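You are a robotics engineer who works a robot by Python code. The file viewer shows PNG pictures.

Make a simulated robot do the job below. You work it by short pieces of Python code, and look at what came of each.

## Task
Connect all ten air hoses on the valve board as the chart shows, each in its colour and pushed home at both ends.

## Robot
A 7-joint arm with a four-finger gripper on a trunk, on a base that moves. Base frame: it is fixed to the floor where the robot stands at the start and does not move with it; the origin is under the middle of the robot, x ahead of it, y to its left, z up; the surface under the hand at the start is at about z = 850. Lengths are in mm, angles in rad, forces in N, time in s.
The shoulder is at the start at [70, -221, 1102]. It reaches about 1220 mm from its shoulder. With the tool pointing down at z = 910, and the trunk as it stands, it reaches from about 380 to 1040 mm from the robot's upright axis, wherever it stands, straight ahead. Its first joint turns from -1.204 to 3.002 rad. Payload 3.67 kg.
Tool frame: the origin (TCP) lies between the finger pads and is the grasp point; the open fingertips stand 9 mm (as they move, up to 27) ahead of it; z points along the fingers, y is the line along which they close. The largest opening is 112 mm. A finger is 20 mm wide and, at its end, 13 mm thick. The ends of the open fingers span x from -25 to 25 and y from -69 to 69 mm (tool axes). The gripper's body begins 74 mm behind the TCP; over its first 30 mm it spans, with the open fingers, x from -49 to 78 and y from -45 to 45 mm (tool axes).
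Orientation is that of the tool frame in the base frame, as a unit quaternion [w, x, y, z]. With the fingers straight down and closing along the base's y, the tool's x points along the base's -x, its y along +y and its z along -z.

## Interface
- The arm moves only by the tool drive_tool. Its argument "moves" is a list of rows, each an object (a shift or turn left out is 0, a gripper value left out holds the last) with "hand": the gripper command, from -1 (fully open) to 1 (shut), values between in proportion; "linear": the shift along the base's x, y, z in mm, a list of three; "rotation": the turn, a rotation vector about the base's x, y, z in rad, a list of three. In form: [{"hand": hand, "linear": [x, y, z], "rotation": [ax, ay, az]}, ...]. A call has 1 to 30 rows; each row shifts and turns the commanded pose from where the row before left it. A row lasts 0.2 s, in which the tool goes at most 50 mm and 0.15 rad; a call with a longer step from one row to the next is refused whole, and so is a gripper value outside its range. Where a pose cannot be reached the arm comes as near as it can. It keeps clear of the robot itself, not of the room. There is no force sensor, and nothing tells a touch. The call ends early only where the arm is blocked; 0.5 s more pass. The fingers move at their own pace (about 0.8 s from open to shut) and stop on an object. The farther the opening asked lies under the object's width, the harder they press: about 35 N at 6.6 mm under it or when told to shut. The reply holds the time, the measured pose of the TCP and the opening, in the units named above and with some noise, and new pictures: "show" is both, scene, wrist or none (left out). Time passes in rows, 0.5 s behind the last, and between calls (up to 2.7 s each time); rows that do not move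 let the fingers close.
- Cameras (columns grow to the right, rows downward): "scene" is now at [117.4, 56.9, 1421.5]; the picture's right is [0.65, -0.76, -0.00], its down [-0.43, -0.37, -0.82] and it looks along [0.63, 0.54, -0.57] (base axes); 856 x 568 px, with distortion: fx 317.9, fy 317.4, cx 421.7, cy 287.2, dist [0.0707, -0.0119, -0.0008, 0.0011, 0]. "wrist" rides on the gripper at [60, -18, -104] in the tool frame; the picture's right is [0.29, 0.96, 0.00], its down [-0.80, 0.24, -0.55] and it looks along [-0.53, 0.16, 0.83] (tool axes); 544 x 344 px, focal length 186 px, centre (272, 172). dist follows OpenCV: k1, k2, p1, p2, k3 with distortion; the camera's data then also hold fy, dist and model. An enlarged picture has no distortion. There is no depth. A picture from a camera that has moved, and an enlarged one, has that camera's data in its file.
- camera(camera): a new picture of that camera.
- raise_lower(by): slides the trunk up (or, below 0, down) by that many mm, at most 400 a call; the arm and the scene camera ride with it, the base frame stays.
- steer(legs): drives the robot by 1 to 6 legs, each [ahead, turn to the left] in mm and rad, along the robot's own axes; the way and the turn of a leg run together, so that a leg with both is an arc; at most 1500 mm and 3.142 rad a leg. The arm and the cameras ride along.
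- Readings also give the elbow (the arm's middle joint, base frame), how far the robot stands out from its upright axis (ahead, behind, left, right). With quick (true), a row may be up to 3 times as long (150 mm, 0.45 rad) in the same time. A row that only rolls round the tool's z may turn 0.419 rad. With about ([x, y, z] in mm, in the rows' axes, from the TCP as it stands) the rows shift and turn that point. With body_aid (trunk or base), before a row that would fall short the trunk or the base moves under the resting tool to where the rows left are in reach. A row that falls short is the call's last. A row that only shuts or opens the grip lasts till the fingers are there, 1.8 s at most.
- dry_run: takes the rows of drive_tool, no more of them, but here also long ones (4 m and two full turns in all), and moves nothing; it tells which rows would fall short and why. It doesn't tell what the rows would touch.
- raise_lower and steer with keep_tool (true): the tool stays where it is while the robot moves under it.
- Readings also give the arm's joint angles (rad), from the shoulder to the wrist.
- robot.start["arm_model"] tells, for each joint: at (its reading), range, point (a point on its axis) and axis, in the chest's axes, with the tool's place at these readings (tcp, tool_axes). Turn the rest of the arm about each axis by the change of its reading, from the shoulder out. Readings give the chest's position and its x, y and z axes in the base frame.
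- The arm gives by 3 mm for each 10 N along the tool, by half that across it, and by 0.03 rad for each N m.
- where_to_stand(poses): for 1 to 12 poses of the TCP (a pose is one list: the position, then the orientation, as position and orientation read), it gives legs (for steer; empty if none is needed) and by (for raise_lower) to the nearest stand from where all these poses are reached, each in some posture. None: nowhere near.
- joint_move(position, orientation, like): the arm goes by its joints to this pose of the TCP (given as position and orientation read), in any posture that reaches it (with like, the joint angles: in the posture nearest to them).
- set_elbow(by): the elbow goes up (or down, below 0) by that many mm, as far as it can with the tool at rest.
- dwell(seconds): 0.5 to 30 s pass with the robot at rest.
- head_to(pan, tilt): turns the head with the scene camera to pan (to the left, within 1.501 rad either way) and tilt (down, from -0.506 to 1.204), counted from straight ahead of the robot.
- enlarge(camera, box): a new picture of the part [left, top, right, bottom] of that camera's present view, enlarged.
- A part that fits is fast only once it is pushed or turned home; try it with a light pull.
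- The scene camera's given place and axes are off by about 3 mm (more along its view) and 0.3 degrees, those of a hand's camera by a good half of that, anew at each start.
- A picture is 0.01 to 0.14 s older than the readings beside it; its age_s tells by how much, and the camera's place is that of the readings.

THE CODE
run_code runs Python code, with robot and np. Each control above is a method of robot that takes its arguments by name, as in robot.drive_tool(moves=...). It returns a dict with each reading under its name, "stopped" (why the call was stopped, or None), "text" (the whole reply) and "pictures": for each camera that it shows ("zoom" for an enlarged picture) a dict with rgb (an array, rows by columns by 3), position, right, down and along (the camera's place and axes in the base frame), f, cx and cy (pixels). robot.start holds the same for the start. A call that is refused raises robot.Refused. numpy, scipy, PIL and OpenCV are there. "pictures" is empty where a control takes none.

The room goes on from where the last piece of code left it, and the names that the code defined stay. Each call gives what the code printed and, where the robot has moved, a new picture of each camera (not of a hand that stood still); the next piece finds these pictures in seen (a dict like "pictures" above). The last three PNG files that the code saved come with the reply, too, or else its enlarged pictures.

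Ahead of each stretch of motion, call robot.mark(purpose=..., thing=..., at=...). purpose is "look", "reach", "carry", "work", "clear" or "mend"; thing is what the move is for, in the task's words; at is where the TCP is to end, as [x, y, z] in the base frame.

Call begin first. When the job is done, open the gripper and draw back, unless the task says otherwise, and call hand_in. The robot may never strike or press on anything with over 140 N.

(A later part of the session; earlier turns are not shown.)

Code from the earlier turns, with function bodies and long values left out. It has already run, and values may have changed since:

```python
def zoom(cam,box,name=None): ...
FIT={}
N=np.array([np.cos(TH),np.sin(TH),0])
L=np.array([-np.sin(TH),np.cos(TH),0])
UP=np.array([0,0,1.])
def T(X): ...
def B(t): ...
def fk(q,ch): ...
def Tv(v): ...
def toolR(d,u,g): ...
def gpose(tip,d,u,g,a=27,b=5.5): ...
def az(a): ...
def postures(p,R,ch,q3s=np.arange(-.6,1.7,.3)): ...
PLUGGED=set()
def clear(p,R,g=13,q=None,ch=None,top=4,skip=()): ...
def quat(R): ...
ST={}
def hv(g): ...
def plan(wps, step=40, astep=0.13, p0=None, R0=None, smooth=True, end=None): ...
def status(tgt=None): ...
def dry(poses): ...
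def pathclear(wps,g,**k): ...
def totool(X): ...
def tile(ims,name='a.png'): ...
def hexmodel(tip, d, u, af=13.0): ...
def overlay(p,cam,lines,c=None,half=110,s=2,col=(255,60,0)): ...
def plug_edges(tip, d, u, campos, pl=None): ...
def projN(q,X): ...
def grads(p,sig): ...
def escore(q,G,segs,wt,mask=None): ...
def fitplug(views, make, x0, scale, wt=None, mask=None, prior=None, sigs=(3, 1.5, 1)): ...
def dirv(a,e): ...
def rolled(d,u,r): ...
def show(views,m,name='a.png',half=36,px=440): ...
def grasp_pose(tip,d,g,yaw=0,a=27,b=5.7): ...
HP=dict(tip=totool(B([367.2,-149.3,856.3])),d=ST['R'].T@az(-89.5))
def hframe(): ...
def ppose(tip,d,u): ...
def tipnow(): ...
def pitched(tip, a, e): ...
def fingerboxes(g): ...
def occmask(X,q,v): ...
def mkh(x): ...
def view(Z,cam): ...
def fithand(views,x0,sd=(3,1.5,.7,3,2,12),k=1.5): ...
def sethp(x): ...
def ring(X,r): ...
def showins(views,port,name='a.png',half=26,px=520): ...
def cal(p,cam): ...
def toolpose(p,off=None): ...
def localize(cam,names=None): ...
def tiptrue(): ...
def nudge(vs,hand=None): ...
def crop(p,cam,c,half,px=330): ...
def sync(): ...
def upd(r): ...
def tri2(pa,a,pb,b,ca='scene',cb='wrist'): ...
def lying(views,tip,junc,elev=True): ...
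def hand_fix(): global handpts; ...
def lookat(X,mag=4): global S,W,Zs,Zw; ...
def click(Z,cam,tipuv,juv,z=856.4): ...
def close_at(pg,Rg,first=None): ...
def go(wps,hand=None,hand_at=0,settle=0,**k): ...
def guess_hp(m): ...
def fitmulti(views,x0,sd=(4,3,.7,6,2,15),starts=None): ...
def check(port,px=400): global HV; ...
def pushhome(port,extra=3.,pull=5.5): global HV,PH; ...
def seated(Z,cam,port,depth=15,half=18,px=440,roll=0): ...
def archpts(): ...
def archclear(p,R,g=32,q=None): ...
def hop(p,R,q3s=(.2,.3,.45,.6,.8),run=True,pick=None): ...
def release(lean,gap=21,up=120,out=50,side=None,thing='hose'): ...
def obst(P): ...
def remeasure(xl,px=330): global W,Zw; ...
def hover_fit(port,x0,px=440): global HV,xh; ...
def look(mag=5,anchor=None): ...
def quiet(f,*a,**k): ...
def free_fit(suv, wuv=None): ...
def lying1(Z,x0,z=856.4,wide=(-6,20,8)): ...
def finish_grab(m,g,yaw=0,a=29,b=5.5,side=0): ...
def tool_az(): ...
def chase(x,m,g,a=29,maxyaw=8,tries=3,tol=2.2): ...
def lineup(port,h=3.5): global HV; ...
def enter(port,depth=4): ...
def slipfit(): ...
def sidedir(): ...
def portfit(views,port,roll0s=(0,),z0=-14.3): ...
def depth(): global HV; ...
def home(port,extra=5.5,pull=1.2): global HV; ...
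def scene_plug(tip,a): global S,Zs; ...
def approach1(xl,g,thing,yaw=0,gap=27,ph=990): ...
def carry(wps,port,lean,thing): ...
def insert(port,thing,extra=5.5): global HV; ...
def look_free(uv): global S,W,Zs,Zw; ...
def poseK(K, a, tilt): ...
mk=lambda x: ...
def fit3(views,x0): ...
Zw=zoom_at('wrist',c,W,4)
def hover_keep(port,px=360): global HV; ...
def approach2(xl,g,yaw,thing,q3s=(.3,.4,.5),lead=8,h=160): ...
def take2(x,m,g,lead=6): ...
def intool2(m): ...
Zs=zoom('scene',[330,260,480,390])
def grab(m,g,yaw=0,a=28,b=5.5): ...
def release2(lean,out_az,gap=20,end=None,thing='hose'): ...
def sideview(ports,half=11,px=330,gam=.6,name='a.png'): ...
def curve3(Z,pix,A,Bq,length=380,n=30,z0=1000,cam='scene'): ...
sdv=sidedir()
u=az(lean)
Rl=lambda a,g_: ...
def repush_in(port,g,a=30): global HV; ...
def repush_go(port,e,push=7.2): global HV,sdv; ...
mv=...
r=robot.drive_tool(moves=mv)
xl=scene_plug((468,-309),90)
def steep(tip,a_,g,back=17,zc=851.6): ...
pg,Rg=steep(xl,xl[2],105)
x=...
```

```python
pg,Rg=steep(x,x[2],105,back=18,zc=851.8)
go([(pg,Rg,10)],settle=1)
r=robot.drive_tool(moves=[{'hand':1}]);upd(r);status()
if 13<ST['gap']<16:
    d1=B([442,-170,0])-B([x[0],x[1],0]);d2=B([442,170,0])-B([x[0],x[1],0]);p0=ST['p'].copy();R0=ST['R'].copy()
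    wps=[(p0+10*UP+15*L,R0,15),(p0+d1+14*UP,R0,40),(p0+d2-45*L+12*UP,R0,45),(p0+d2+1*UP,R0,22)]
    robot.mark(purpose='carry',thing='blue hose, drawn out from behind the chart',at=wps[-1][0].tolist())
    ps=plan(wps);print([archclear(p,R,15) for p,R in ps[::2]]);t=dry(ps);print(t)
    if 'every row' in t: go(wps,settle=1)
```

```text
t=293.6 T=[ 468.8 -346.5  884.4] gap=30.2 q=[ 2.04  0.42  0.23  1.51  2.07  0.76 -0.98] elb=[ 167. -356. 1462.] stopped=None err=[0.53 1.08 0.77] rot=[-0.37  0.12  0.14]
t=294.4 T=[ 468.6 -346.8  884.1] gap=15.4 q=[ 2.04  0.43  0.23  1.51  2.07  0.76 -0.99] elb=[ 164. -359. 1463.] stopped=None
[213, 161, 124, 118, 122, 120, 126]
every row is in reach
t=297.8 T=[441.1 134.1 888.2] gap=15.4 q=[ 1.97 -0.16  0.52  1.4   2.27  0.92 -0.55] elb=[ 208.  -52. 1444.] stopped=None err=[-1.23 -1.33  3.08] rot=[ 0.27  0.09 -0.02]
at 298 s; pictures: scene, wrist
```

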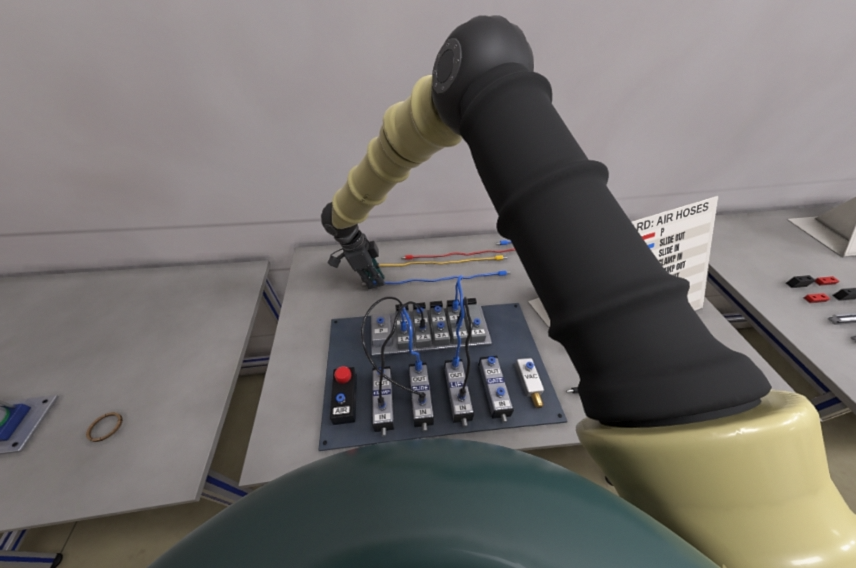

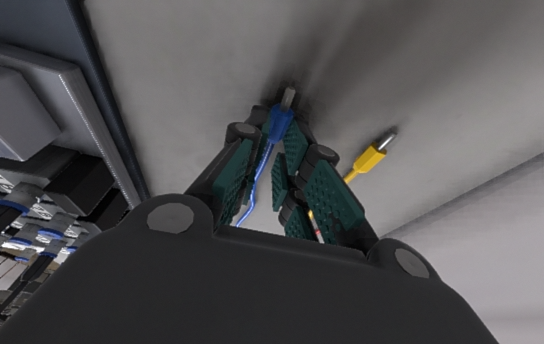

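```python
robot.mark(purpose='clear',thing='blue hose, set down for a new grip',at=(ST['p']+70*UP).tolist())
r=robot.drive_tool(moves=[{'linear':(-3.5*UP).tolist()},{'hand':hv(27)},{'linear':(25*UP).tolist()},{'linear':(45*UP).tolist()}]);upd(r);status()
x,m=remeasure([442,169,90],300)
xl=[x[0],x[1],x[2]];pg,Rg=grasp_pose(B([xl[0],xl[1],856.5]),az(xl[2]),19,0,a=29,b=5.3)
pa,Ra=grasp_pose(B([xl[0],xl[1],856.5]),az(xl[2]),28,0,a=29,b=5.3)
hop(pa+75*UP,Ra,q3s=(.3,.4,.5),pick=.4,run=False)
```

```text
t=299.3 T=[439.1 136.4 951.9] gap=27.7 q=[ 2.06 -0.13  0.56  1.45  2.3   0.98 -0.57] elb=[ 196.  -66. 1491.] stopped=None
lying [441.16 172.85  90.1    3.69] 50.7
ahead 67.4 side 2.1 corner z 932.9
hop to [ 1.97  0.2   0.4   1.59  1.04 -0.76  0.65] clear (43.5, 'A', 'table') arch [138, 154, 168, 164, 162, 156, 142, 130, 119, 109, 101] [[438.0, 136.0, 951.0], [508.0, 130.0, 935.0], [549.0, 137.0, 935.0], [550.0, 148.0, 942.0], [511.0, 150.0, 951.0], [441.0, 132.0, 961.0]]
at 299 s; pictures: scene, wrist, a.png
```

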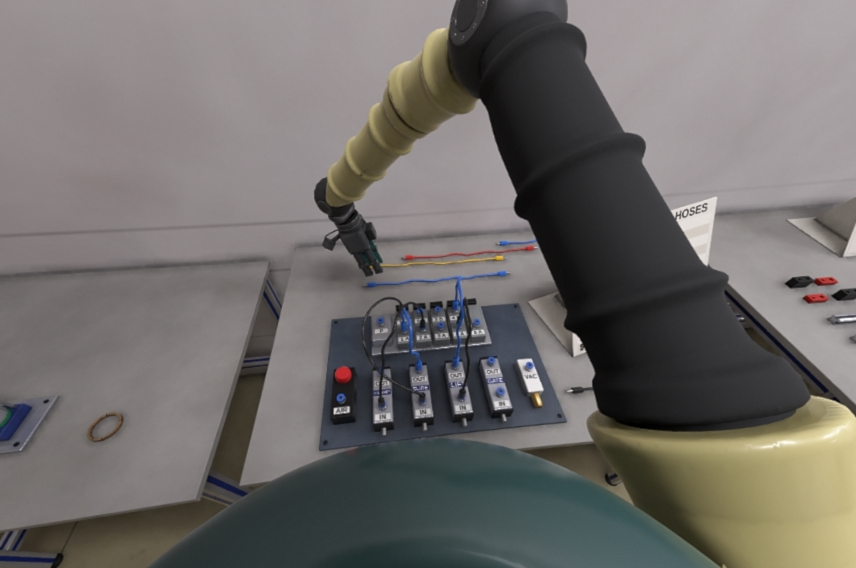

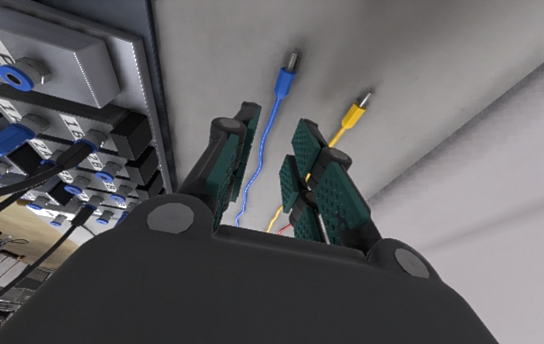

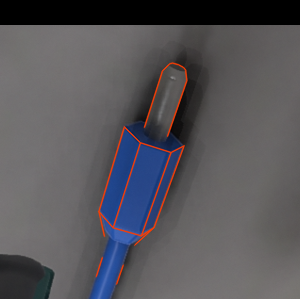

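```python
for g in (18,20,22):
    for lean in (0,10,20,30,40):
        p,R=gpose(FIT['3A']-15*UP,-UP,az(lean),g,29,4);print(g,lean,clear(p,R,15,top=3),archclear(p,R,15))
g=19.5
pg,Rg=grasp_pose(B([xl[0],xl[1],856.5]),az(xl[2]),g,0,a=29,b=5.3)
robot.mark(purpose='reach',thing='left plug of the blue hose for 3A',at=pg.tolist())
if hop(pa+75*UP,Ra,q3s=(.3,.4,.5),pick=.4):
    wps=[(pg+14*UP,Rg,22)];t=dry(plan(wps));print(t)
    if 'every row' in t: go(wps,settle=1);x,m=remeasure(xl,300)
```

```text
18 0 [(0.9, 'Bf', '3B'), (10.1, 'A', '3A'), (11.7, 'knuck', '4B')] 10
18 10 [(-1.5, 'Bf', '3B'), (10.1, 'A', '3A'), (11.6, 'Bf', '2B')] 11
18 20 [(-1.5, 'Bf', '3B'), (10.1, 'A', '3A'), (10.1, 'Bf', '2B')] 11
18 30 [(-1.5, 'Bf', '3B'), (10.1, 'A', '3A'), (10.4, 'A', '2A')] 9
18 40 [(2.9, 'Bf', '3B'), (5.7, 'Bf', '2A'), (7.8, 'A', '2A')] 2
20 0 [(0.7, 'Bf', '3B'), (9.6, 'A', '3A'), (10.5, 'knuck', '4B')] 10
20 10 [(-2.6, 'Bf', '3B'), (9.6, 'A', '3A'), (11.5, 'Bf', '2B')] 9
20 20 [(-3.1, 'Bf', '3B'), (9.6, 'A', '3A'), (9.9, 'Bf', '2B')] 13
20 30 [(-3.1, 'Bf', '3B'), (9.6, 'A', '3A'), (10.4, 'A', '2A')] 9
20 40 [(2.9, 'Bf', '3B'), (5.7, 'Bf', '2A'), (7.4, 'A', '2A')] 3
22 0 [(0.5, 'Bf', '3B'), (9.1, 'A', '3A'), (9.3, 'knuck', '4B')] 9
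22 10 [(-2.5, 'Bf', '3B'), (9.1, 'A', '3A'), (11.3, 'Bf', '2B')] 9
22 20 [(-4.2, 'Bf', '3B'), (9.1, 'A', '3A'), (9.6, 'Bf', '2B')] 13
22 30 [(-4.2, 'Bf', '3B'), (9.1, 'A', '3A'), (10.4, 'A', '2A')] 9
22 40 [(2.9, 'Bf', '3B'), (5.7, 'Bf', '2A'), (7.0, 'A', '2A')] 4
hop to [ 1.97  0.2   0.4   1.59  1.04 -0.76  0.65] clear (43.5, 'A', 'table') arch [138, 154, 168, 164, 162, 156, 142, 130, 119, 109, 101] [[438.0, 136.0, 951.0], [508.0, 130.0, 935.0], [549.0, 137.0, 935.0], [550.0, 148.0, 942.0], [511.0, 150.0, 951.0], [441.0, 132.0, 961.0]]
t=303.1 T=[442.  131.8 960. ] gap=27.7 q=[ 1.97  0.2   0.4   1.59  1.04 -0.77  0.64] elb=[ 209. -239. 1446.] stopped=None err=[ 0.77 -0.56 -0.58] rot=[ 0.25 -0.02 -0.  ]
every row is in reach
t=304.4 T=[441.5 125.9 898.5] gap=27.7 q=[ 1.8   0.25  0.46  1.5   1.05 -0.84  0.54] elb=[ 224. -265. 1364.] stopped=None err=[ 0.24 -1.48  1.  ] rot=[-0.5  -0.29  0.2 ]
lying [440.49 170.62  90.24  -0.43] 52.3
ahead 28.5 side -1.0 corner z 866.1
at 304 s; pictures: scene, wrist, a.png
```

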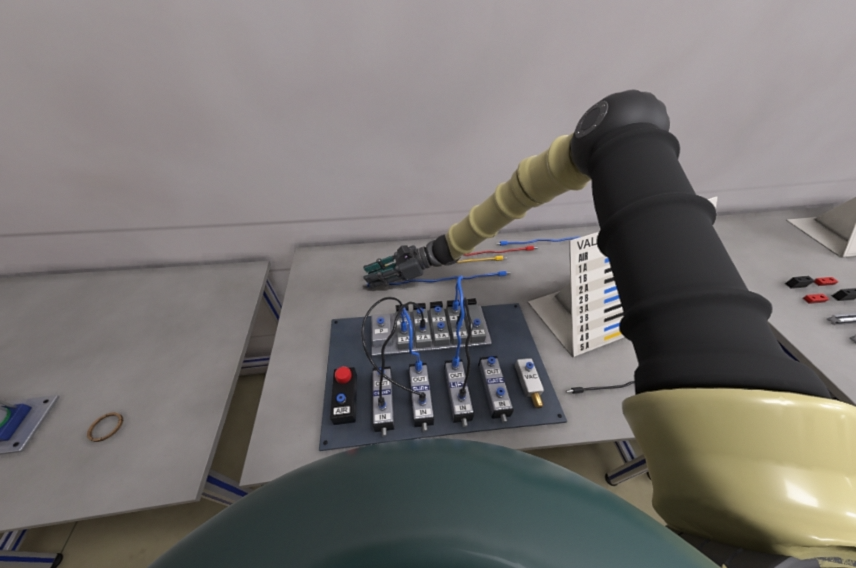

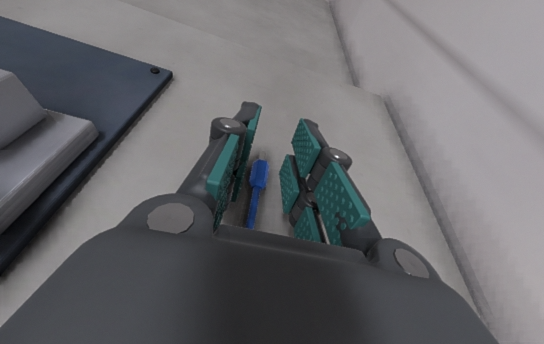

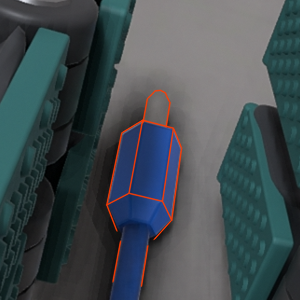

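```python
x0=grab(m,17,0,a=30,b=5.5);print(np.array(x0))
port='3A';lean=2
wps=[pitched(B([438,172,890]),88,3)+(20,),pitched(B([440,140,925]),62,18),pitched(B([420,70,940]),35,42),pitched(B([365,5,955]),14,72),pitched(B([300,-25,965]),4,88),ppose(FIT[port]+30*UP+20*N,-UP,az(lean)),ppose(FIT[port]+13*UP,-UP,az(lean))+(20,)]
ps=plan(wps);print(len(ps),pathclear(wps[1:],15),[archclear(p,R,15) for p,R in ps]);print(dry(ps))
for p,R in ps[::2]:
    c=[(q.round(2).tolist()) for q,m_,e in postures(p,R,ST['ch'],(.5,)) if q[4]>0];print(T(p).round(),c)
```

```text
t=305.4 T=[441.7 124.5 882.1] gap=27.7 q=[ 1.74  0.26  0.48  1.47  1.05 -0.89  0.52] elb=[ 224. -272. 1336.] stopped=None err=[ 1.05  1.76 -0.4 ] rot=[0.25 0.35 0.13]
corner z 850.6
t=306.0 T=[442.1 121.8 882.6] gap=15.2 q=[ 1.75  0.27  0.48  1.47  1.05 -0.89  0.52] elb=[ 226. -273. 1335.] stopped=None err=[ 1.45 -0.97  0.12] rot=[ 0.14  0.44 -0.19]
corner z 851.1
[30.89  4.33  0.   16.86  0.    0.  ]
21 (13.7, 'A', 'table') [107, 98, 73, 52, 39, 33, 38, 48, 61, 63, 66, 71, 78, 83, 82, 78, 68, 45, 23, 7, 3]
every row is in reach
[439. 123. 902.] [[1.79, 0.29, 0.5, 1.52, 1.04, -0.83, 0.54]]
[433. 120. 932.] [[1.89, 0.32, 0.5, 1.67, 1.19, -0.63, 0.47]]
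[426. 111. 955.] [[1.99, 0.34, 0.5, 1.82, 1.64, -0.41, 0.19]]
[419.  97. 972.] [[2.08, 0.32, 0.5, 1.93, 2.34, -0.27, -0.3]]
[412.  77. 983.] [[2.16, 0.28, 0.5, 1.97, 0.17, 0.21, 2.11]]
[404.  58. 993.] [[2.23, 0.23, 0.5, 1.98, 1.08, 0.27, 1.43]]
[ 392.   37. 1000.] [[2.26, 0.21, 0.5, 1.93, 1.84, 0.39, 0.87]]
[ 380.   16. 1007.] [[2.27, 0.19, 0.5, 1.87, 2.21, 0.6, 0.67]]
[ 352.   -7. 1012.] [[2.26, 0.21, 0.5, 1.83, 2.41, 0.8, 0.63]]
[ 302.  -27. 1007.] [[2.25, 0.26, 0.5, 1.87, 2.49, 0.91, 0.67]]
[257. -31. 981.] [[2.23, 0.29, 0.5, 1.97, 2.43, 0.85, 0.77]]
at 306 s; pictures: scene, wrist
```

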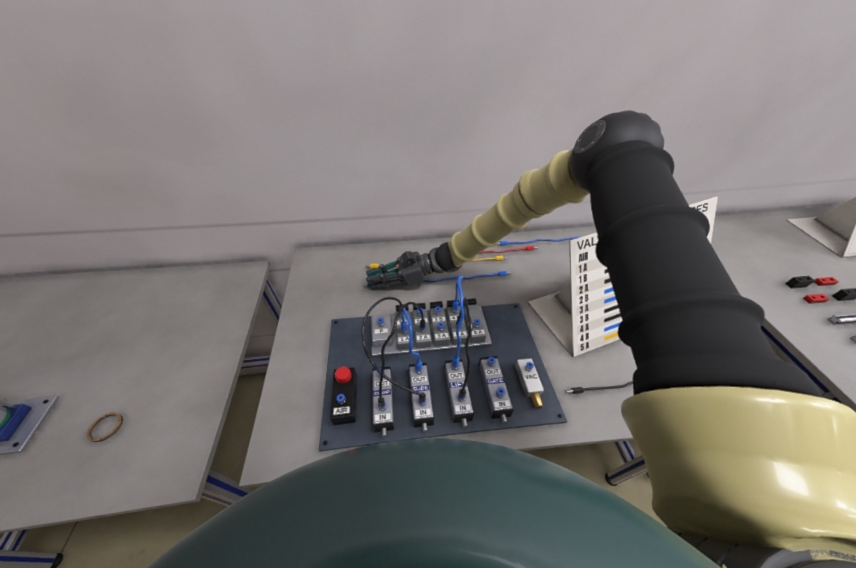

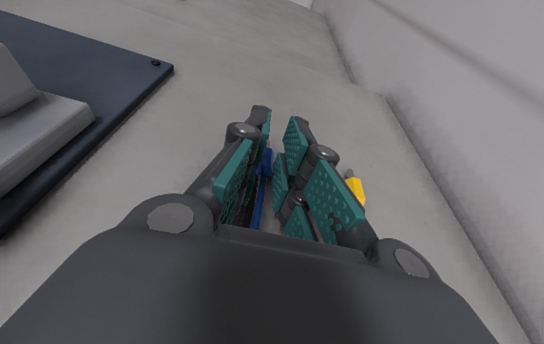

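```python
def jpath(qa,qb,ch,n=8):
    return [fk(qa+(qb-qa)*s,ch)[:2] for s in np.linspace(0,1,n+1)[1:]]
def post(p,R,q3,near):
    c=[q for q,m_,e in postures(p,R,ST['ch'],(q3,))];return min(c,key=lambda q:np.abs(q-near).sum())
def descr(p,R):
    t=p+R@HP['tip'];d=Tv(R@HP['d']);uu=Tv(R[:,0]);return T(t).round().tolist(),'head %.0f pitch %.0f  x-az %.0f'%(np.degrees(np.arctan2(d[1],d[0])),np.degrees(np.arcsin(-d[2])),np.degrees(np.arctan2(uu[1],uu[0])))
w1=pitched(B([436,165,905]),86,6);w2=pitched(B([365,5,958]),12,72)
qa=post(*w1,.48,ST['q']);qb=post(*w2,.5,np.array([2.2,.2,.5,1.9,2.3,.7,.6]));print(qa,qb)
for p,R in jpath(qa,qb,ST['ch']):print(descr(p,R),archclear(p,R,15))
```

```text
[ 1.89  0.3   0.48  1.62  1.09 -0.72  0.54] [2.27 0.19 0.5  1.84 2.31 0.69 0.68]
([473.0, 159.0, 908.0], 'head 76 pitch 12  x-az 72') 92
([498.0, 143.0, 910.0], 'head 66 pitch 19  x-az 61') 98
([510.0, 121.0, 912.0], 'head 57 pitch 26  x-az 50') 105
([508.0, 96.0, 913.0], 'head 48 pitch 34  x-az 41') 115
([491.0, 69.0, 917.0], 'head 40 pitch 43  x-az 33') 127
([460.0, 43.0, 925.0], 'head 32 pitch 52  x-az 25') 123
([417.0, 21.0, 938.0], 'head 24 pitch 62  x-az 18') 109
([365.0, 5.0, 958.0], 'head 12 pitch 72  x-az 12') 81
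at 306 s; pictures: none, as the robot has not moved
```

```python
JP=jpath(qa,qb,ST['ch'],8)
def shifted(pr,tip): p,R=pr;return (B(tip)-R@HP['tip'],R)
wps=[w1+(20,),shifted(JP[1],[475,142,918]),shifted(JP[3],[482,96,926]),shifted(JP[5],[448,43,936]),w2,pitched(B([300,-25,965]),4,88),ppose(FIT[port]+30*UP+20*N,-UP,az(lean)),ppose(FIT[port]+13*UP,-UP,az(lean))+(20,)]
ps=plan(wps);print(len(ps),pathclear(wps[1:],15),[archclear(p,R,15) for p,R in ps]);print(dry(ps))
for p,R in ps[2:16]:
    c=[(q.round(2).tolist()) for q,m_,e in postures(p,R,ST['ch'],(.5,)) if q[4]>0];print(T(p).round(),c)
```

```text
21 (13.7, 'A', 'table') [105, 97, 88, 81, 77, 78, 80, 87, 97, 107, 115, 114, 113, 107, 96, 80, 70, 46, 23, 7, 3]
every row is in reach
[435. 119. 939.] [[1.89, 0.32, 0.5, 1.63, 1.08, -0.68, 0.55]]
[443. 115. 945.] [[1.93, 0.32, 0.5, 1.68, 1.18, -0.56, 0.55]]
[452. 111. 952.] [[1.97, 0.32, 0.5, 1.71, 1.3, -0.45, 0.53]]
[461. 107. 959.] [[2.0, 0.31, 0.5, 1.74, 1.46, -0.34, 0.48]]
[463.  98. 964.] [[2.04, 0.3, 0.5, 1.77, 1.6, -0.24, 0.45]]
[465.  88. 969.] [[2.07, 0.29, 0.5, 1.79, 1.8, -0.14, 0.35]]
[467.  78. 974.] [[2.1, 0.28, 0.5, 1.8, 2.5, -0.05, -0.24]]
[462.  67. 979.] [[2.13, 0.26, 0.5, 1.81, 1.34, 0.08, 1.03]]
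[455.  55. 983.] [[2.16, 0.25, 0.5, 1.82, 1.73, 0.17, 0.75]]
[447.  43. 988.] [[2.18, 0.24, 0.5, 1.82, 1.89, 0.28, 0.69]]
[435.  33. 993.] [[2.21, 0.22, 0.5, 1.82, 2.02, 0.38, 0.67]]
[ 415.   24. 1000.] [[2.23, 0.21, 0.5, 1.83, 2.13, 0.49, 0.66]]
[ 395.   16. 1006.] [[2.25, 0.2, 0.5, 1.84, 2.23, 0.59, 0.66]]
[ 375.    7. 1013.] [[2.27, 0.19, 0.5, 1.84, 2.31, 0.7, 0.68]]
at 306 s; pictures: scene, wrist
```

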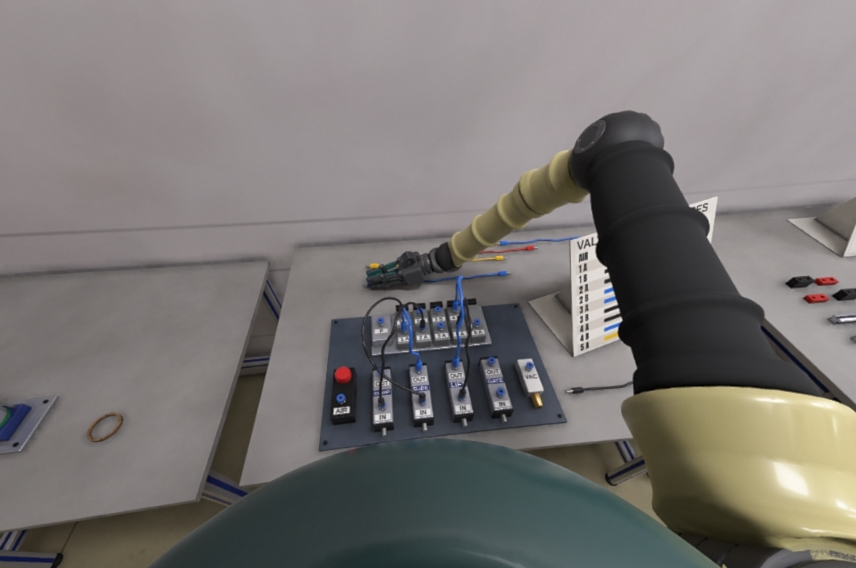

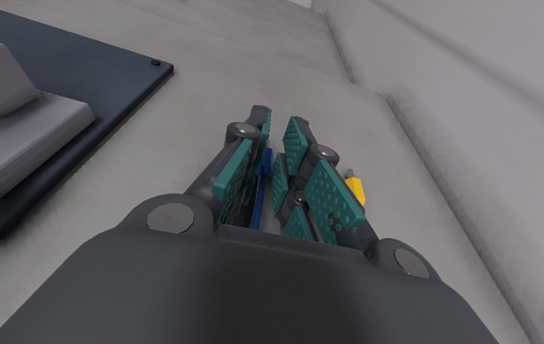

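```python
carry(wps[:5],port,lean,'blue hose to 3A')
Z1=zoom('scene',[350,215,570,365],'a.png')
```

```text
path (13.8, 'A', 'table') 16 arch [105, 88, 77, 80, 97, 114, 113, 96]
every row is in reach
t=309.8 T=[ 372.1    8.8 1012.1] gap=15.2 q=[2.3  0.13 0.44 1.85 2.41 0.64 0.61] elb=[ 133. -201. 1600.] stopped=None err=[-3.49  1.55 -0.71] rot=[ 0.11 -0.01  0.06]
at 310 s; pictures: scene, wrist, a.png
```

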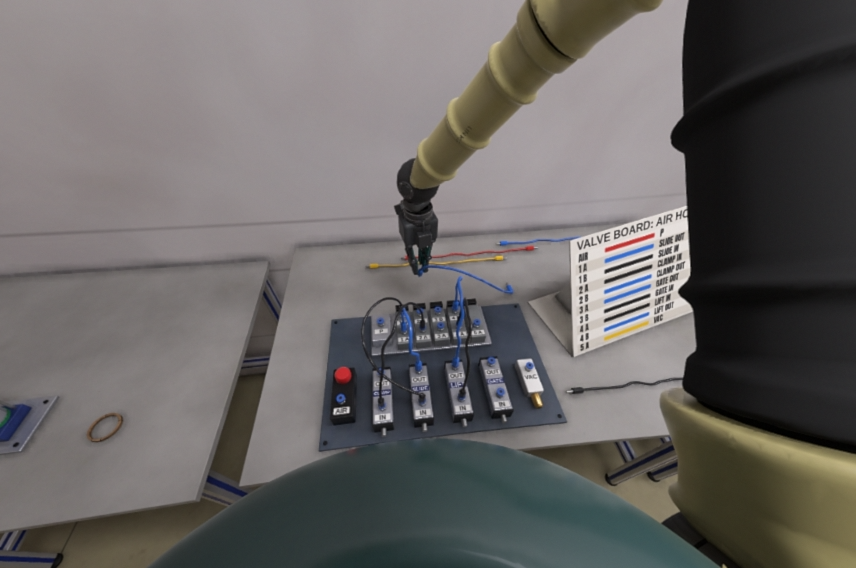

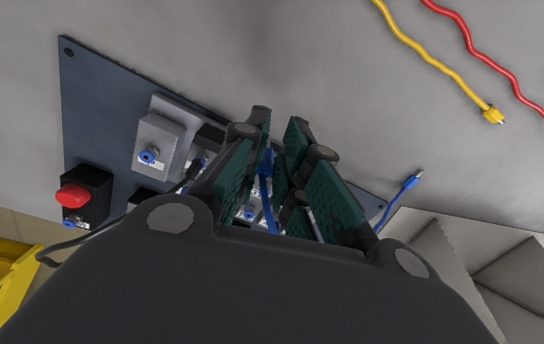

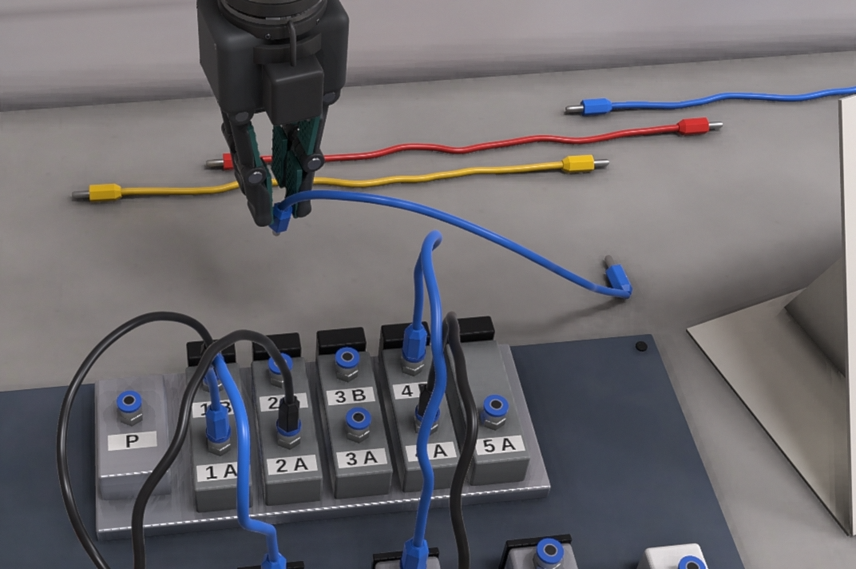

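```python
if carry(wps[5:],port,lean,'blue hose to 3A'):
    hover_fit(port,x0);Z1=zoom('scene',[350,215,570,365],'b.png')
```

```text
path (18.9, 'Bf', '4B') 6 arch [69, 35, 8]
every row is in reach
t=311.8 T=[258.3 -31.6 982.5] gap=15.2 q=[2.25 0.25 0.46 1.98 2.48 0.81 0.72] elb=[ 136. -263. 1573.] stopped=None err=[ 1.75 -0.38  1.48] rot=[-0.02 -0.2   0.32]
  fit [31.74  4.72 -0.26 17.14 -1.01  0.59] 89.7
  fit [32.14  4.89 -0.23 17.65 -1.4   0.36] 88.4
  fit [32.16  4.89 -0.21 17.62 -1.43  0.66] 88.3
  fit [34.24  6.27 -0.17 18.34 -1.58 -3.66] 72.8
tip rel [ 2.34 -0.05 12.16] [ 0.01  0.02 -1.  ]
at 322 s; pictures: scene, wrist, a.png, b.png
```

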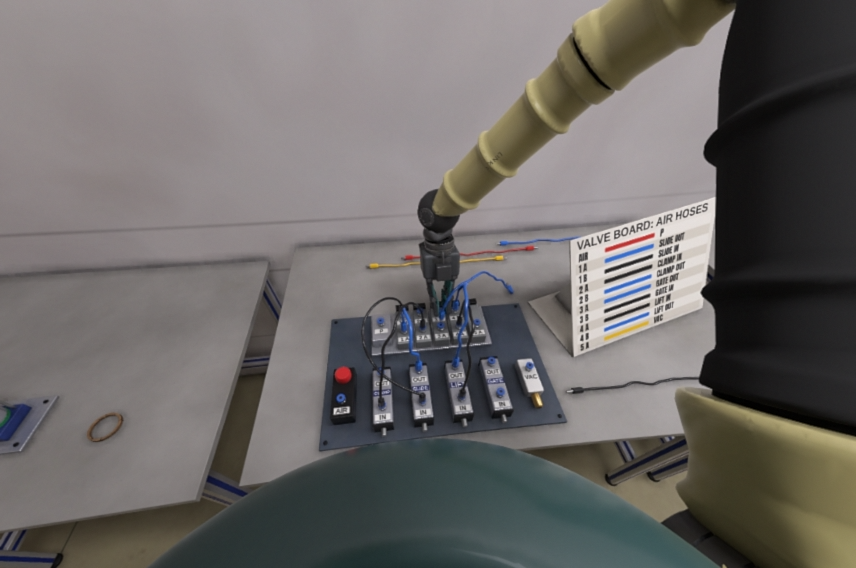

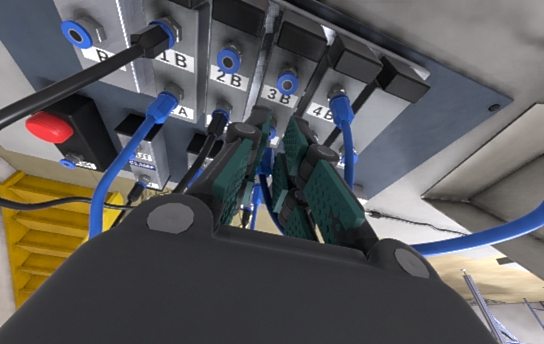

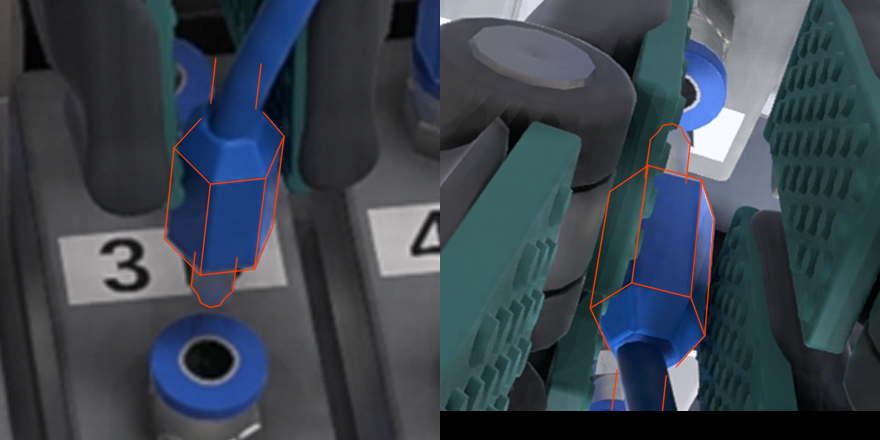

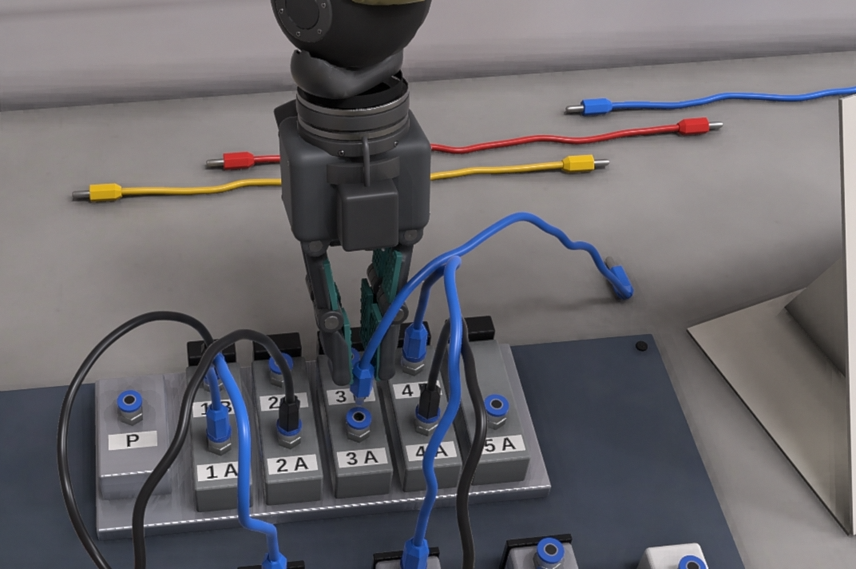

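```python
ok=insert(port,'blue hose plug into 3A',extra=6.5);print(ok);sideview([port],name='b.png')
```

```text
clear [(2.4, 'Bf', '3B'), (12.6, 'A', '3A'), (15.6, 'A', '4A')]
lined up [ 0.39 -0.06  3.93]
entered: tip rel [ 0.13  0.12 -3.31] slip [-0.5  -0.14  0.02 -0.82  0.74  0.4 ]
pushed: tip rel [  0.16   0.26 -15.39] over 6.1
light pull: tip rel [  0.31   0.3  -15.58] rose -0.19
True
3A dist 162 elev 45.2
at 333 s; pictures: scene, wrist, a.png, b.png
```

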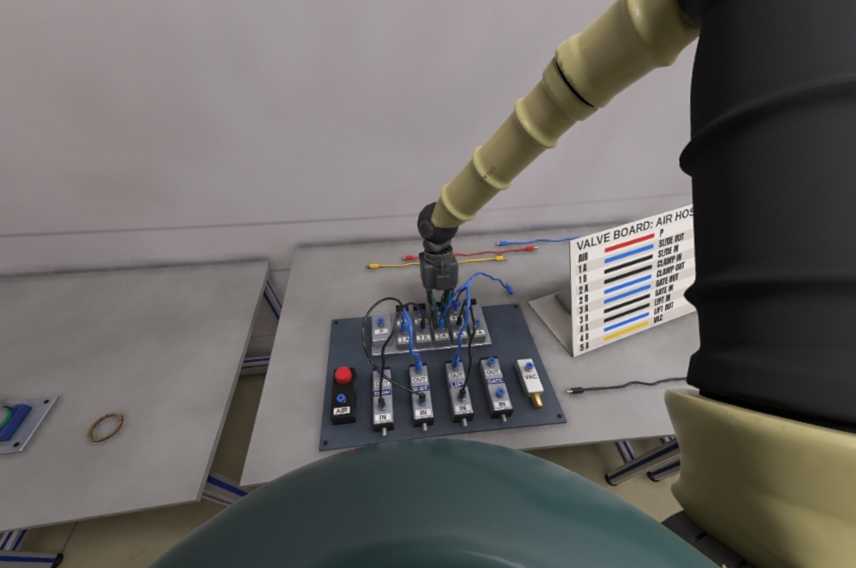

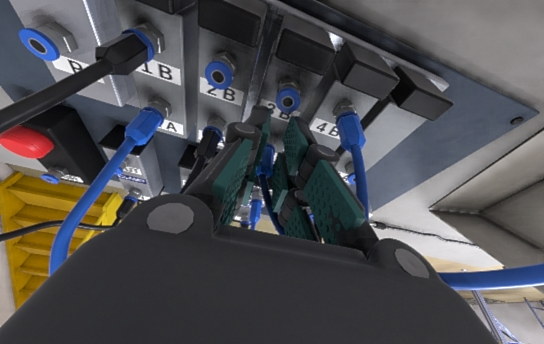

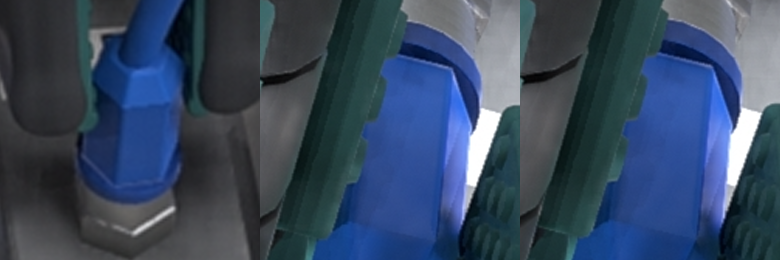

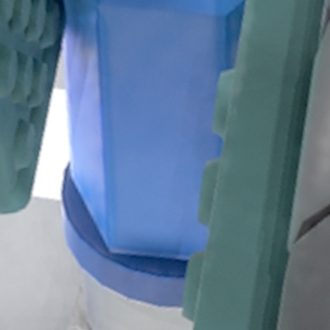

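```python
PLUGGED.add('3A');u=az(5)
robot.mark(purpose='clear',thing='blue hose in 3A',at=B([420,-40,1060]).tolist())
mv=[{'hand':hv(21)},{'linear':(14*UP+4*u).tolist()},{'linear':(24*UP+22*u).tolist(),'hand':hv(28)},{'linear':(24*UP+42*u).tolist()},{'linear':(20*UP+44*u).tolist()},{'linear':(15*UP+44*u).tolist()}]
r=robot.drive_tool(moves=mv);upd(r);status();look_free((510,289));Z1=zoom('scene',[400,235,560,365],'b.png')
```

```text
t=334.7 T=[ 414.   -18.3 1052.7] gap=27.6 q=[2.15 0.26 0.6  1.56 2.52 1.16 0.59] elb=[ 165. -263. 1532.] stopped=None
[ 374.41 -266.42  857.  ]
at 335 s; pictures: scene, wrist, a.png, b.png
```

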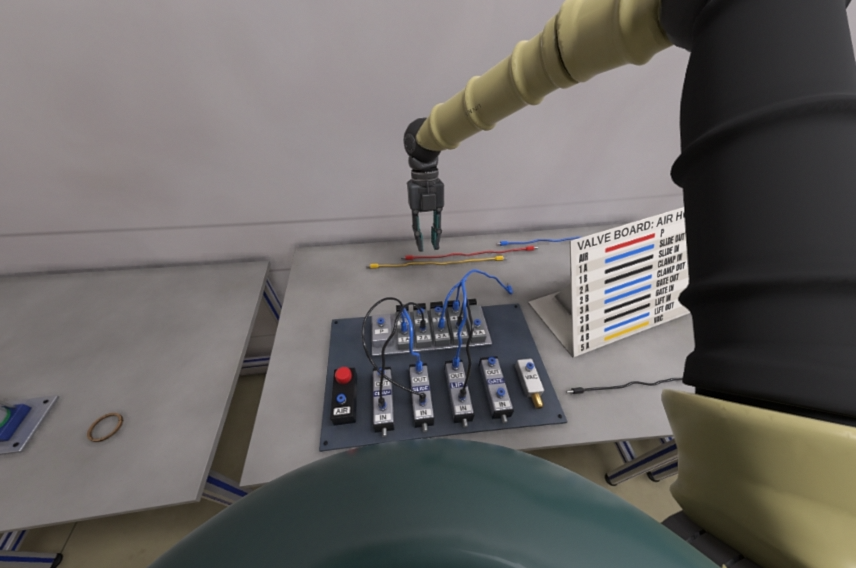

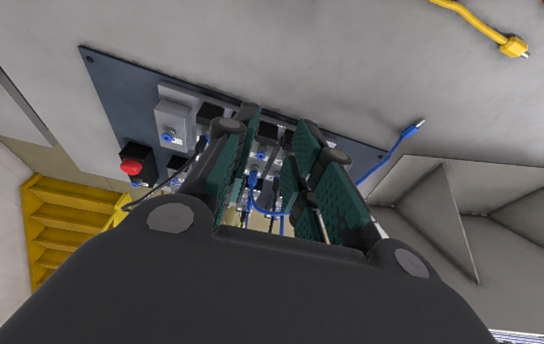

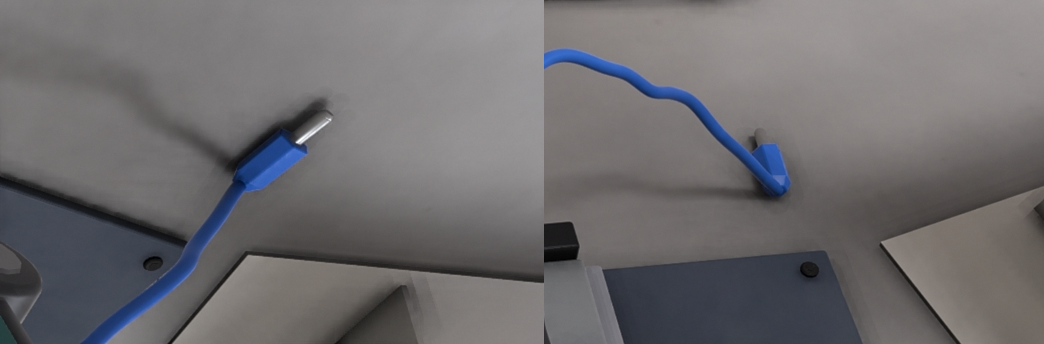

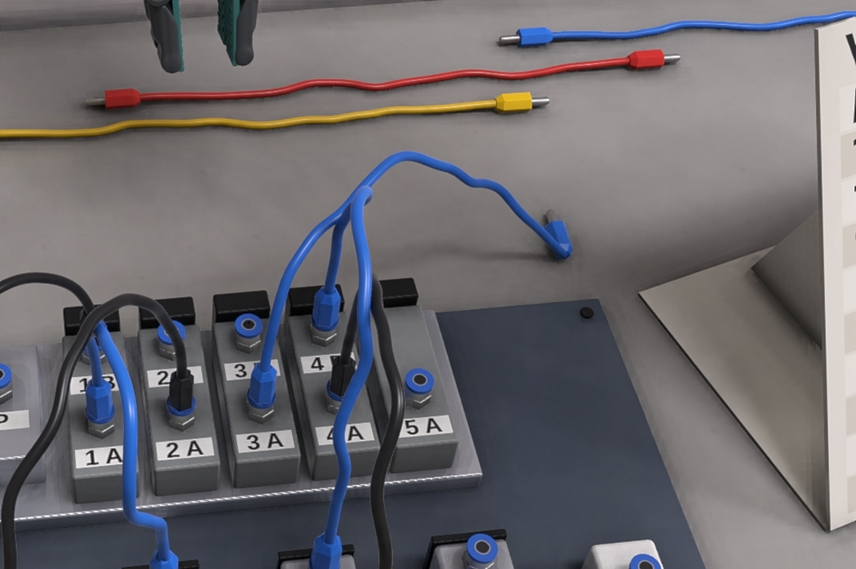

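```python
xf=free_fit([(758,131),(783,192)],[(331,113),(241,184)])
# hose points by epipolar matching
sc=np.array([(776,188),(745,160),(715,128),(690,97),(655,90),(625,72),(590,60),(560,55)],float);wr=np.array([(240,186),(222,215),(200,240),(186,268),(150,295),(115,322),(90,342)],float)
from scipy.interpolate import interp1d
wd=interp1d(np.arange(len(wr)),wr,axis=0)(np.linspace(0,len(wr)-1,120))
for s in sc:
    rs=[tri2(Zs,(s[0]-544+200,s[1]+110),Zw,tuple(w)) for w in wd];X,e=min(rs,key=lambda t:t[1]);print(s,T(X).round(),e)
xl=[xf[0],xf[1],xf[3]]
for g in (35,42,48):
    for yaw in (-10,0,10):
        pg,Rg=grasp_pose(B([xl[0],xl[1],856.5]),az(xl[2]),g,yaw,a=29,b=5.3);print(g,yaw,T(pg).round(),clear(pg,Rg,28,top=3,skip=('table',)),T(pg-221.5*Rg[:,2]).round())
        print('     ',[(q.round(2).tolist(),round(m_,2),[x for x in clear(pg,Rg,30,q,ST['ch'],top=400) if x[1]=='forearm'][0],archclear(pg,Rg,28,q)) for q,m_,e in postures(pg,Rg,ST['ch'],(.2,.5)) if q[4]>0])
```

```text
[ 401.13 -265.55  855.91] 0.9 [ 360.11 -265.29  854.83] 0.4
plug [ 401.31 -265.09  856.41   -2.89    0.72    1.67] 123.6
[776. 188.] [ 350. -255.  872.] 0.0
[745. 160.] [ 351. -236.  893.] 0.1
[715. 128.] [ 350. -216.  920.] 0.0
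[690.  97.] [ 372. -210.  919.] 0.0
[655.  90.] [ 348. -181.  952.] 0.1
[625.  72.] [ 347. -165.  967.] 0.4
[590.  60.] [ 353. -153.  974.] 4.5
[560.  55.] [ 357. -144.  977.] 8.8
35 -10 [ 365. -262.  887.] [(11.3, 'A', 'foot'), (18.9, 'knuck', 'board'), (19.6, 'A', 'board')] [ 188. -222. 1014.]
      [([2.05, 0.54, 0.2, 2.15, 0.11, 1.08, 2.64], np.float64(0.36), (58.7, 'forearm', 'chart'), 99), ([1.9, 0.84, 0.5, 2.15, 0.12, 1.12, 2.25], np.float64(0.36), (51.1, 'forearm', 'chart'), 99)]
35 0 [ 365. -263.  887.] [(11.3, 'A', 'foot'), (19.2, 'knuck', 'foot'), (20.7, 'knuck', 'board')] [ 184. -254. 1014.]
      [([2.06, 0.65, 0.2, 2.15, 3.06, -0.97, -0.6], np.float64(-0.19), (39.2, 'forearm', 'chart'), 132), ([1.91, 0.93, 0.5, 2.15, 3.13, -0.96, -1.0], np.float64(-0.27), (36.4, 'forearm', 'chart'), 132)]
35 10 [ 365. -265.  887.] [(-1.4, 'wrist', 'chart'), (5.2, 'body', 'chart'), (10.9, 'A', 'foot')] [ 185. -287. 1014.]
      [([2.07, 0.75, 0.2, 2.13, 2.87, -0.83, -0.67], np.float64(-0.01), (15.1, 'forearm', 'chart'), 151), ([1.92, 1.01, 0.5, 2.13, 3.02, -0.77, -1.08], np.float64(-0.16), (15.2, 'forearm', 'chart'), 151)]
42 -10 [ 370. -263.  887.] [(11.1, 'A', 'foot'), (20.5, 'Bf', 'foot'), (23.6, 'knuck', 'board')] [ 209. -226. 1036.]
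      [([2.09, 0.54, 0.2, 2.13, 0.21, 0.92, 2.57], np.float64(0.38), (51.2, 'forearm', 'chart'), 100), ([1.95, 0.84, 0.5, 2.13, 0.28, 1.0, 2.16], np.float64(0.38), (43.5, 'forearm', 'chart'), 100)]
42 0 [ 370. -263.  887.] [(11.2, 'A', 'foot'), (19.6, 'wrist', 'chart'), (21.7, 'Bf', 'foot')] [ 205. -255. 1036.]
      [([2.1, 0.64, 0.2, 2.13, 0.05, 0.82, 2.47], np.float64(0.39), (32.2, 'forearm', 'chart'), 129), ([1.95, 0.92, 0.5, 2.13, 0.18, 0.86, 2.04], np.float64(0.39), (28.9, 'forearm', 'chart'), 129)]
42 10 [ 370. -264.  887.] [(-3.9, 'wrist', 'chart'), (3.0, 'body', 'chart'), (11.1, 'A', 'foot')] [ 206. -284. 1036.]
      [([2.11, 0.72, 0.2, 2.11, 3.03, -0.69, -0.75], np.float64(-0.17), (9.4, 'forearm', 'chart'), 151), ([1.96, 0.99, 0.5, 2.11, 0.11, 0.69, 1.91], np.float64(0.4), (9.5, 'forearm', 'chart'), 151)]
48 -10 [ 373. -264.  887.] [(10.8, 'A', 'foot'), (18.2, 'Bf', 'foot'), (27.1, 'knuck', 'foot')] [ 229. -231. 1052.]
      [([2.12, 0.54, 0.2, 2.1, 0.33, 0.78, 2.49], np.float64(0.41), (41.6, 'forearm', 'chart'), 105), ([1.98, 0.84, 0.5, 2.1, 0.44, 0.91, 2.07], np.float64(0.41), (34.8, 'forearm', 'chart'), 105)]
48 0 [ 373. -264.  887.] [(11.2, 'A', 'foot'), (15.4, 'wrist', 'chart'), (19.3, 'body', 'chart')] [ 225. -256. 1052.]
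      [([2.13, 0.62, 0.2, 2.1, 0.19, 0.69, 2.38], np.float64(0.41), (24.2, 'forearm', 'chart'), 131), ([1.99, 0.9, 0.5, 2.1, 0.37, 0.79, 1.92], np.float64(0.41), (20.5, 'forearm', 'chart'), 131)]
48 10 [ 373. -264.  887.] [(-5.3, 'wrist', 'chart'), (4.2, 'body', 'chart'), (11.2, 'A', 'foot')] [ 226. -282. 1052.]
      [([2.14, 0.69, 0.2, 2.09, 0.05, 0.58, 2.29], np.float64(0.43), (3.4, 'forearm', 'chart'), 151), ([2.0, 0.96, 0.5, 2.09, 0.33, 0.64, 1.76], np.float64(0.43), (3.4, 'forearm', 'chart'), 151)]
at 335 s; pictures: b.png
```

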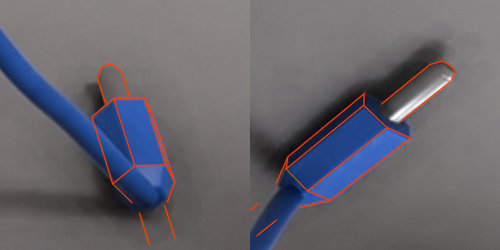

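```python
EXTRA=[B(p) for p in [(350,-236,893),(350,-216,920),(348,-181,952),(345,-160,975),(325,-130,1020),(295,-105,1050),(260,-80,1060),(235,-55,1040)]]
_archpts0=archpts
def archpts():
    A=_archpts0();return np.vstack([A]+([np.array(EXTRA)] if len(EXTRA) else []))
def hop2(p,R,qq,run=False,minc=30,mina=10):
    path=[ST['q']+(qq-ST['q'])*s for s in np.linspace(0,1,15)];F=[fk(q,ST['ch']) for q in path]
    cl=min(clear(f[0],f[1],ST['gap'],q,ST['ch'],top=1)[0] for f,q in zip(F,path));ac=[archclear(f[0],f[1],ST['gap'],q) for f,q in zip(F,path)]
    print('hop to',qq.round(2),'clear',cl,'arch',ac,[T(f[0]).round().tolist() for f in F[::2]])
    if run and cl[0]>minc and min(ac[1:])>mina:
        r=robot.joint_move(position=p.tolist(),orientation=quat(R),like=qq.tolist());upd(r);status((p,R));return True
    return False
g=39;yaw=-11
pg,Rg=grasp_pose(B([xl[0],xl[1],856.5]),az(xl[2]),g,yaw,a=29,b=5.3);d=az(xl[2])
for h in (100,160,220):
  for dd in (30,70):
    pa=pg+h*UP+dd*d;qq=post(pa,Rg,.25,np.array([2.1,.5,.25,2.1,.3,.9,2.5]));print(h,dd);hop2(pa,Rg,qq)
for lean in (-70,-90,-110):
    p,R=gpose(FIT['GATE_OUT']-15*UP,-UP,az(lean),39,28,4);print(lean,clear(p,R,15,top=3),[(q.round(2).tolist(),round(m_,2),clear(p,R,15,q,ST['ch'],top=400)[[c[1] for c in clear(p,R,15,q,ST['ch'],top=400)].index('forearm')]) for q,m_,e in postures(p,R,ST['ch'],(.2,.5,.8)) if q[4]>0])
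```

```text
100 30
hop to [2.26 0.61 0.25 2.16 0.36 0.89 2.39] clear (24.4, 'body', 'chart') arch [101, 70, 61, 52, 58, 66, 73, 73, 71, 66, 63, 64, 63, 58, 55] [[411.0, -20.0, 1051.0], [417.0, -103.0, 1025.0], [424.0, -175.0, 1011.0], [431.0, -229.0, 1003.0], [434.0, -265.0, 998.0], [431.0, -282.0, 995.0], [420.0, -281.0, 991.0], [398.0, -264.0, 987.0]]
100 70
hop to [2.24 0.56 0.25 2.07 0.39 0.82 2.4 ] clear (27.4, 'wrist', 'chart') arch [101, 75, 68, 62, 73, 83, 85, 85, 81, 79, 73, 69, 67, 66, 61] [[411.0, -20.0, 1051.0], [424.0, -100.0, 1026.0], [438.0, -168.0, 1012.0], [451.0, -221.0, 1005.0], [460.0, -257.0, 1001.0], [462.0, -275.0, 998.0], [455.0, -277.0, 994.0], [438.0, -266.0, 987.0]]
160 30
hop to [2.39 0.63 0.25 2.2  0.48 0.85 2.28] clear (22.5, 'body', 'chart') arch [101, 72, 63, 61, 63, 73, 86, 91, 95, 98, 98, 97, 97, 92, 87] [[411.0, -20.0, 1051.0], [418.0, -101.0, 1036.0], [425.0, -170.0, 1031.0], [431.0, -224.0, 1032.0], [433.0, -260.0, 1036.0], [429.0, -278.0, 1041.0], [418.0, -279.0, 1044.0], [398.0, -264.0, 1047.0]]
160 70
hop to [2.36 0.58 0.25 2.1  0.5  0.78 2.29] clear (30.0, 'body', 'chart') arch [101, 76, 70, 70, 78, 88, 102, 105, 106, 107, 107, 107, 106, 103, 100] [[411.0, -20.0, 1051.0], [425.0, -97.0, 1036.0], [439.0, -164.0, 1031.0], [451.0, -216.0, 1033.0], [459.0, -251.0, 1038.0], [460.0, -271.0, 1043.0], [454.0, -275.0, 1046.0], [438.0, -266.0, 1047.0]]
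220 30
hop to [2.51 0.65 0.25 2.21 0.61 0.81 2.16] clear (29.1, 'body', 'chart') arch [101, 74, 66, 74, 76, 84, 98, 113, 118, 123, 127, 129, 130, 130, 130] [[411.0, -20.0, 1051.0], [419.0, -98.0, 1048.0], [427.0, -165.0, 1053.0], [432.0, -217.0, 1063.0], [433.0, -253.0, 1075.0], [429.0, -273.0, 1087.0], [417.0, -276.0, 1098.0], [398.0, -264.0, 1107.0]]
220 70
hop to [2.47 0.59 0.25 2.12 0.63 0.74 2.17] clear (48.3, 'body', 'chart') arch [101, 78, 72, 80, 88, 97, 112, 127, 131, 136, 140, 142, 143, 142, 139] [[411.0, -20.0, 1051.0], [426.0, -94.0, 1047.0], [440.0, -158.0, 1051.0], [452.0, -209.0, 1062.0], [459.0, -245.0, 1075.0], [460.0, -266.0, 1088.0], [453.0, -272.0, 1099.0], [438.0, -266.0, 1107.0]]
-70 [(3.9, 'A', 'GATE_OUT'), (5.6, 'Bf', 'cyl'), (11.9, 'Bf', 'GATE_OUT')] [([2.27, 0.87, 0.2, 2.21, 2.7, 0.54, 1.24], np.float64(0.16), (45.9, 'forearm', 'chart')), ([2.11, 1.12, 0.5, 2.21, 2.27, 0.71, 1.63], np.float64(0.3), (45.9, 'forearm', 'chart')), ([1.88, 1.23, 0.8, 2.21, 2.11, 0.84, 1.76], np.float64(0.3), (45.9, 'forearm', 'chart'))]
-90 [(3.9, 'A', 'GATE_OUT'), (8.5, 'Bf', 'cyl'), (11.9, 'Bf', 'GATE_OUT')] [([2.32, 1.08, 0.2, 2.32, 2.27, 0.37, 1.85], np.float64(0.19), (93.7, 'forearm', 'chart')), ([2.12, 1.28, 0.5, 2.32, 1.95, 0.58, 2.11], np.float64(0.19), (93.7, 'forearm', 'chart')), ([1.87, 1.36, 0.8, 2.32, 1.87, 0.68, 2.18], np.float64(0.19), (93.7, 'forearm', 'chart'))]
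-110 [(2.8, 'Bf', 'cyl'), (3.9, 'A', 'GATE_OUT'), (11.9, 'Bf', 'GATE_OUT')] [([2.33, 1.25, 0.2, 2.44, 1.39, 0.33, 2.89], np.float64(0.07), (145.6, 'forearm', 'chart')), ([2.1, 1.4, 0.5, 2.44, 1.41, 0.5, 2.82], np.float64(0.07), (145.6, 'forearm', 'chart')), ([1.83, 1.45, 0.8, 2.44, 1.41, 0.56, 2.8], np.float64(0.07), (145.6, 'forearm', 'chart'))]
at 335 s; pictures: none, as the robot has not moved
```

```python
pa,Ra=grasp_pose(B([xl[0]+55,xl[1]+22,856.5+125]),az(xl[2]),g+3,-24,a=29,b=5.3)
qq=post(pa,Ra,.25,np.array([2.1,.5,.25,2.1,.5,.9,2.3]))
robot.mark(purpose='reach',thing='free plug of the blue hose from 3A',at=pg.tolist())
if hop2(pa,Ra,qq,run=True,minc=38):
    wps=[(pg+55*UP+32*d,Rg),(pg+11*UP+12*d,Rg,20)];print(pathclear(wps,28,skip=('table','foot')))
    t=dry(plan(wps));print(t)
    if 'every row' in t:
        go(wps,settle=1);print(clear(ST['p'],ST['R'],28,ST['q'],ST['ch'],top=5,skip=('table','foot','board')));x,m=remeasure(xl,330)
```

```text
hop to [2.3  0.39 0.25 2.09 0.73 0.87 2.47] clear (71.1, 'body', 'chart') arch [101, 76, 64, 58, 56, 63, 72, 74, 70, 65, 63, 59, 55, 52, 50] [[411.0, -20.0, 1051.0], [416.0, -83.0, 1030.0], [424.0, -139.0, 1019.0], [432.0, -183.0, 1015.0], [438.0, -216.0, 1014.0], [440.0, -236.0, 1015.0], [436.0, -243.0, 1014.0], [425.0, -240.0, 1012.0]]
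t=338.4 T=[ 424.1 -239.8 1012.7] gap=27.6 q=[2.3  0.38 0.24 2.09 0.73 0.86 2.48] elb=[ 104. -335. 1580.] stopped=None err=[-0.7   0.6   0.32] rot=[-0.04  0.31 -0.02]
(36.8, 'body', 'chart')
every row is in reach
t=339.9 T=[ 380.5 -265.9  897. ] gap=27.6 q=[2.09 0.55 0.22 2.13 0.2  0.98 2.58] elb=[ 127. -417. 1469.] stopped=None err=[ 0.76 -2.76 -1.15] rot=[ 0.19 -0.42 -0.16]
[(41.0, 'body', 'chart'), (42.5, 'wrist', 'chart'), (50.6, 'forearm', 'chart'), (61.9, 'body', 'sol'), (63.7, 'body', 'manif')]
lying [ 401.99 -265.44    5.88    2.98] 55.4
ahead 16.7 side 3.8 corner z 861.1
at 340 s; pictures: scene, wrist, a.png
```

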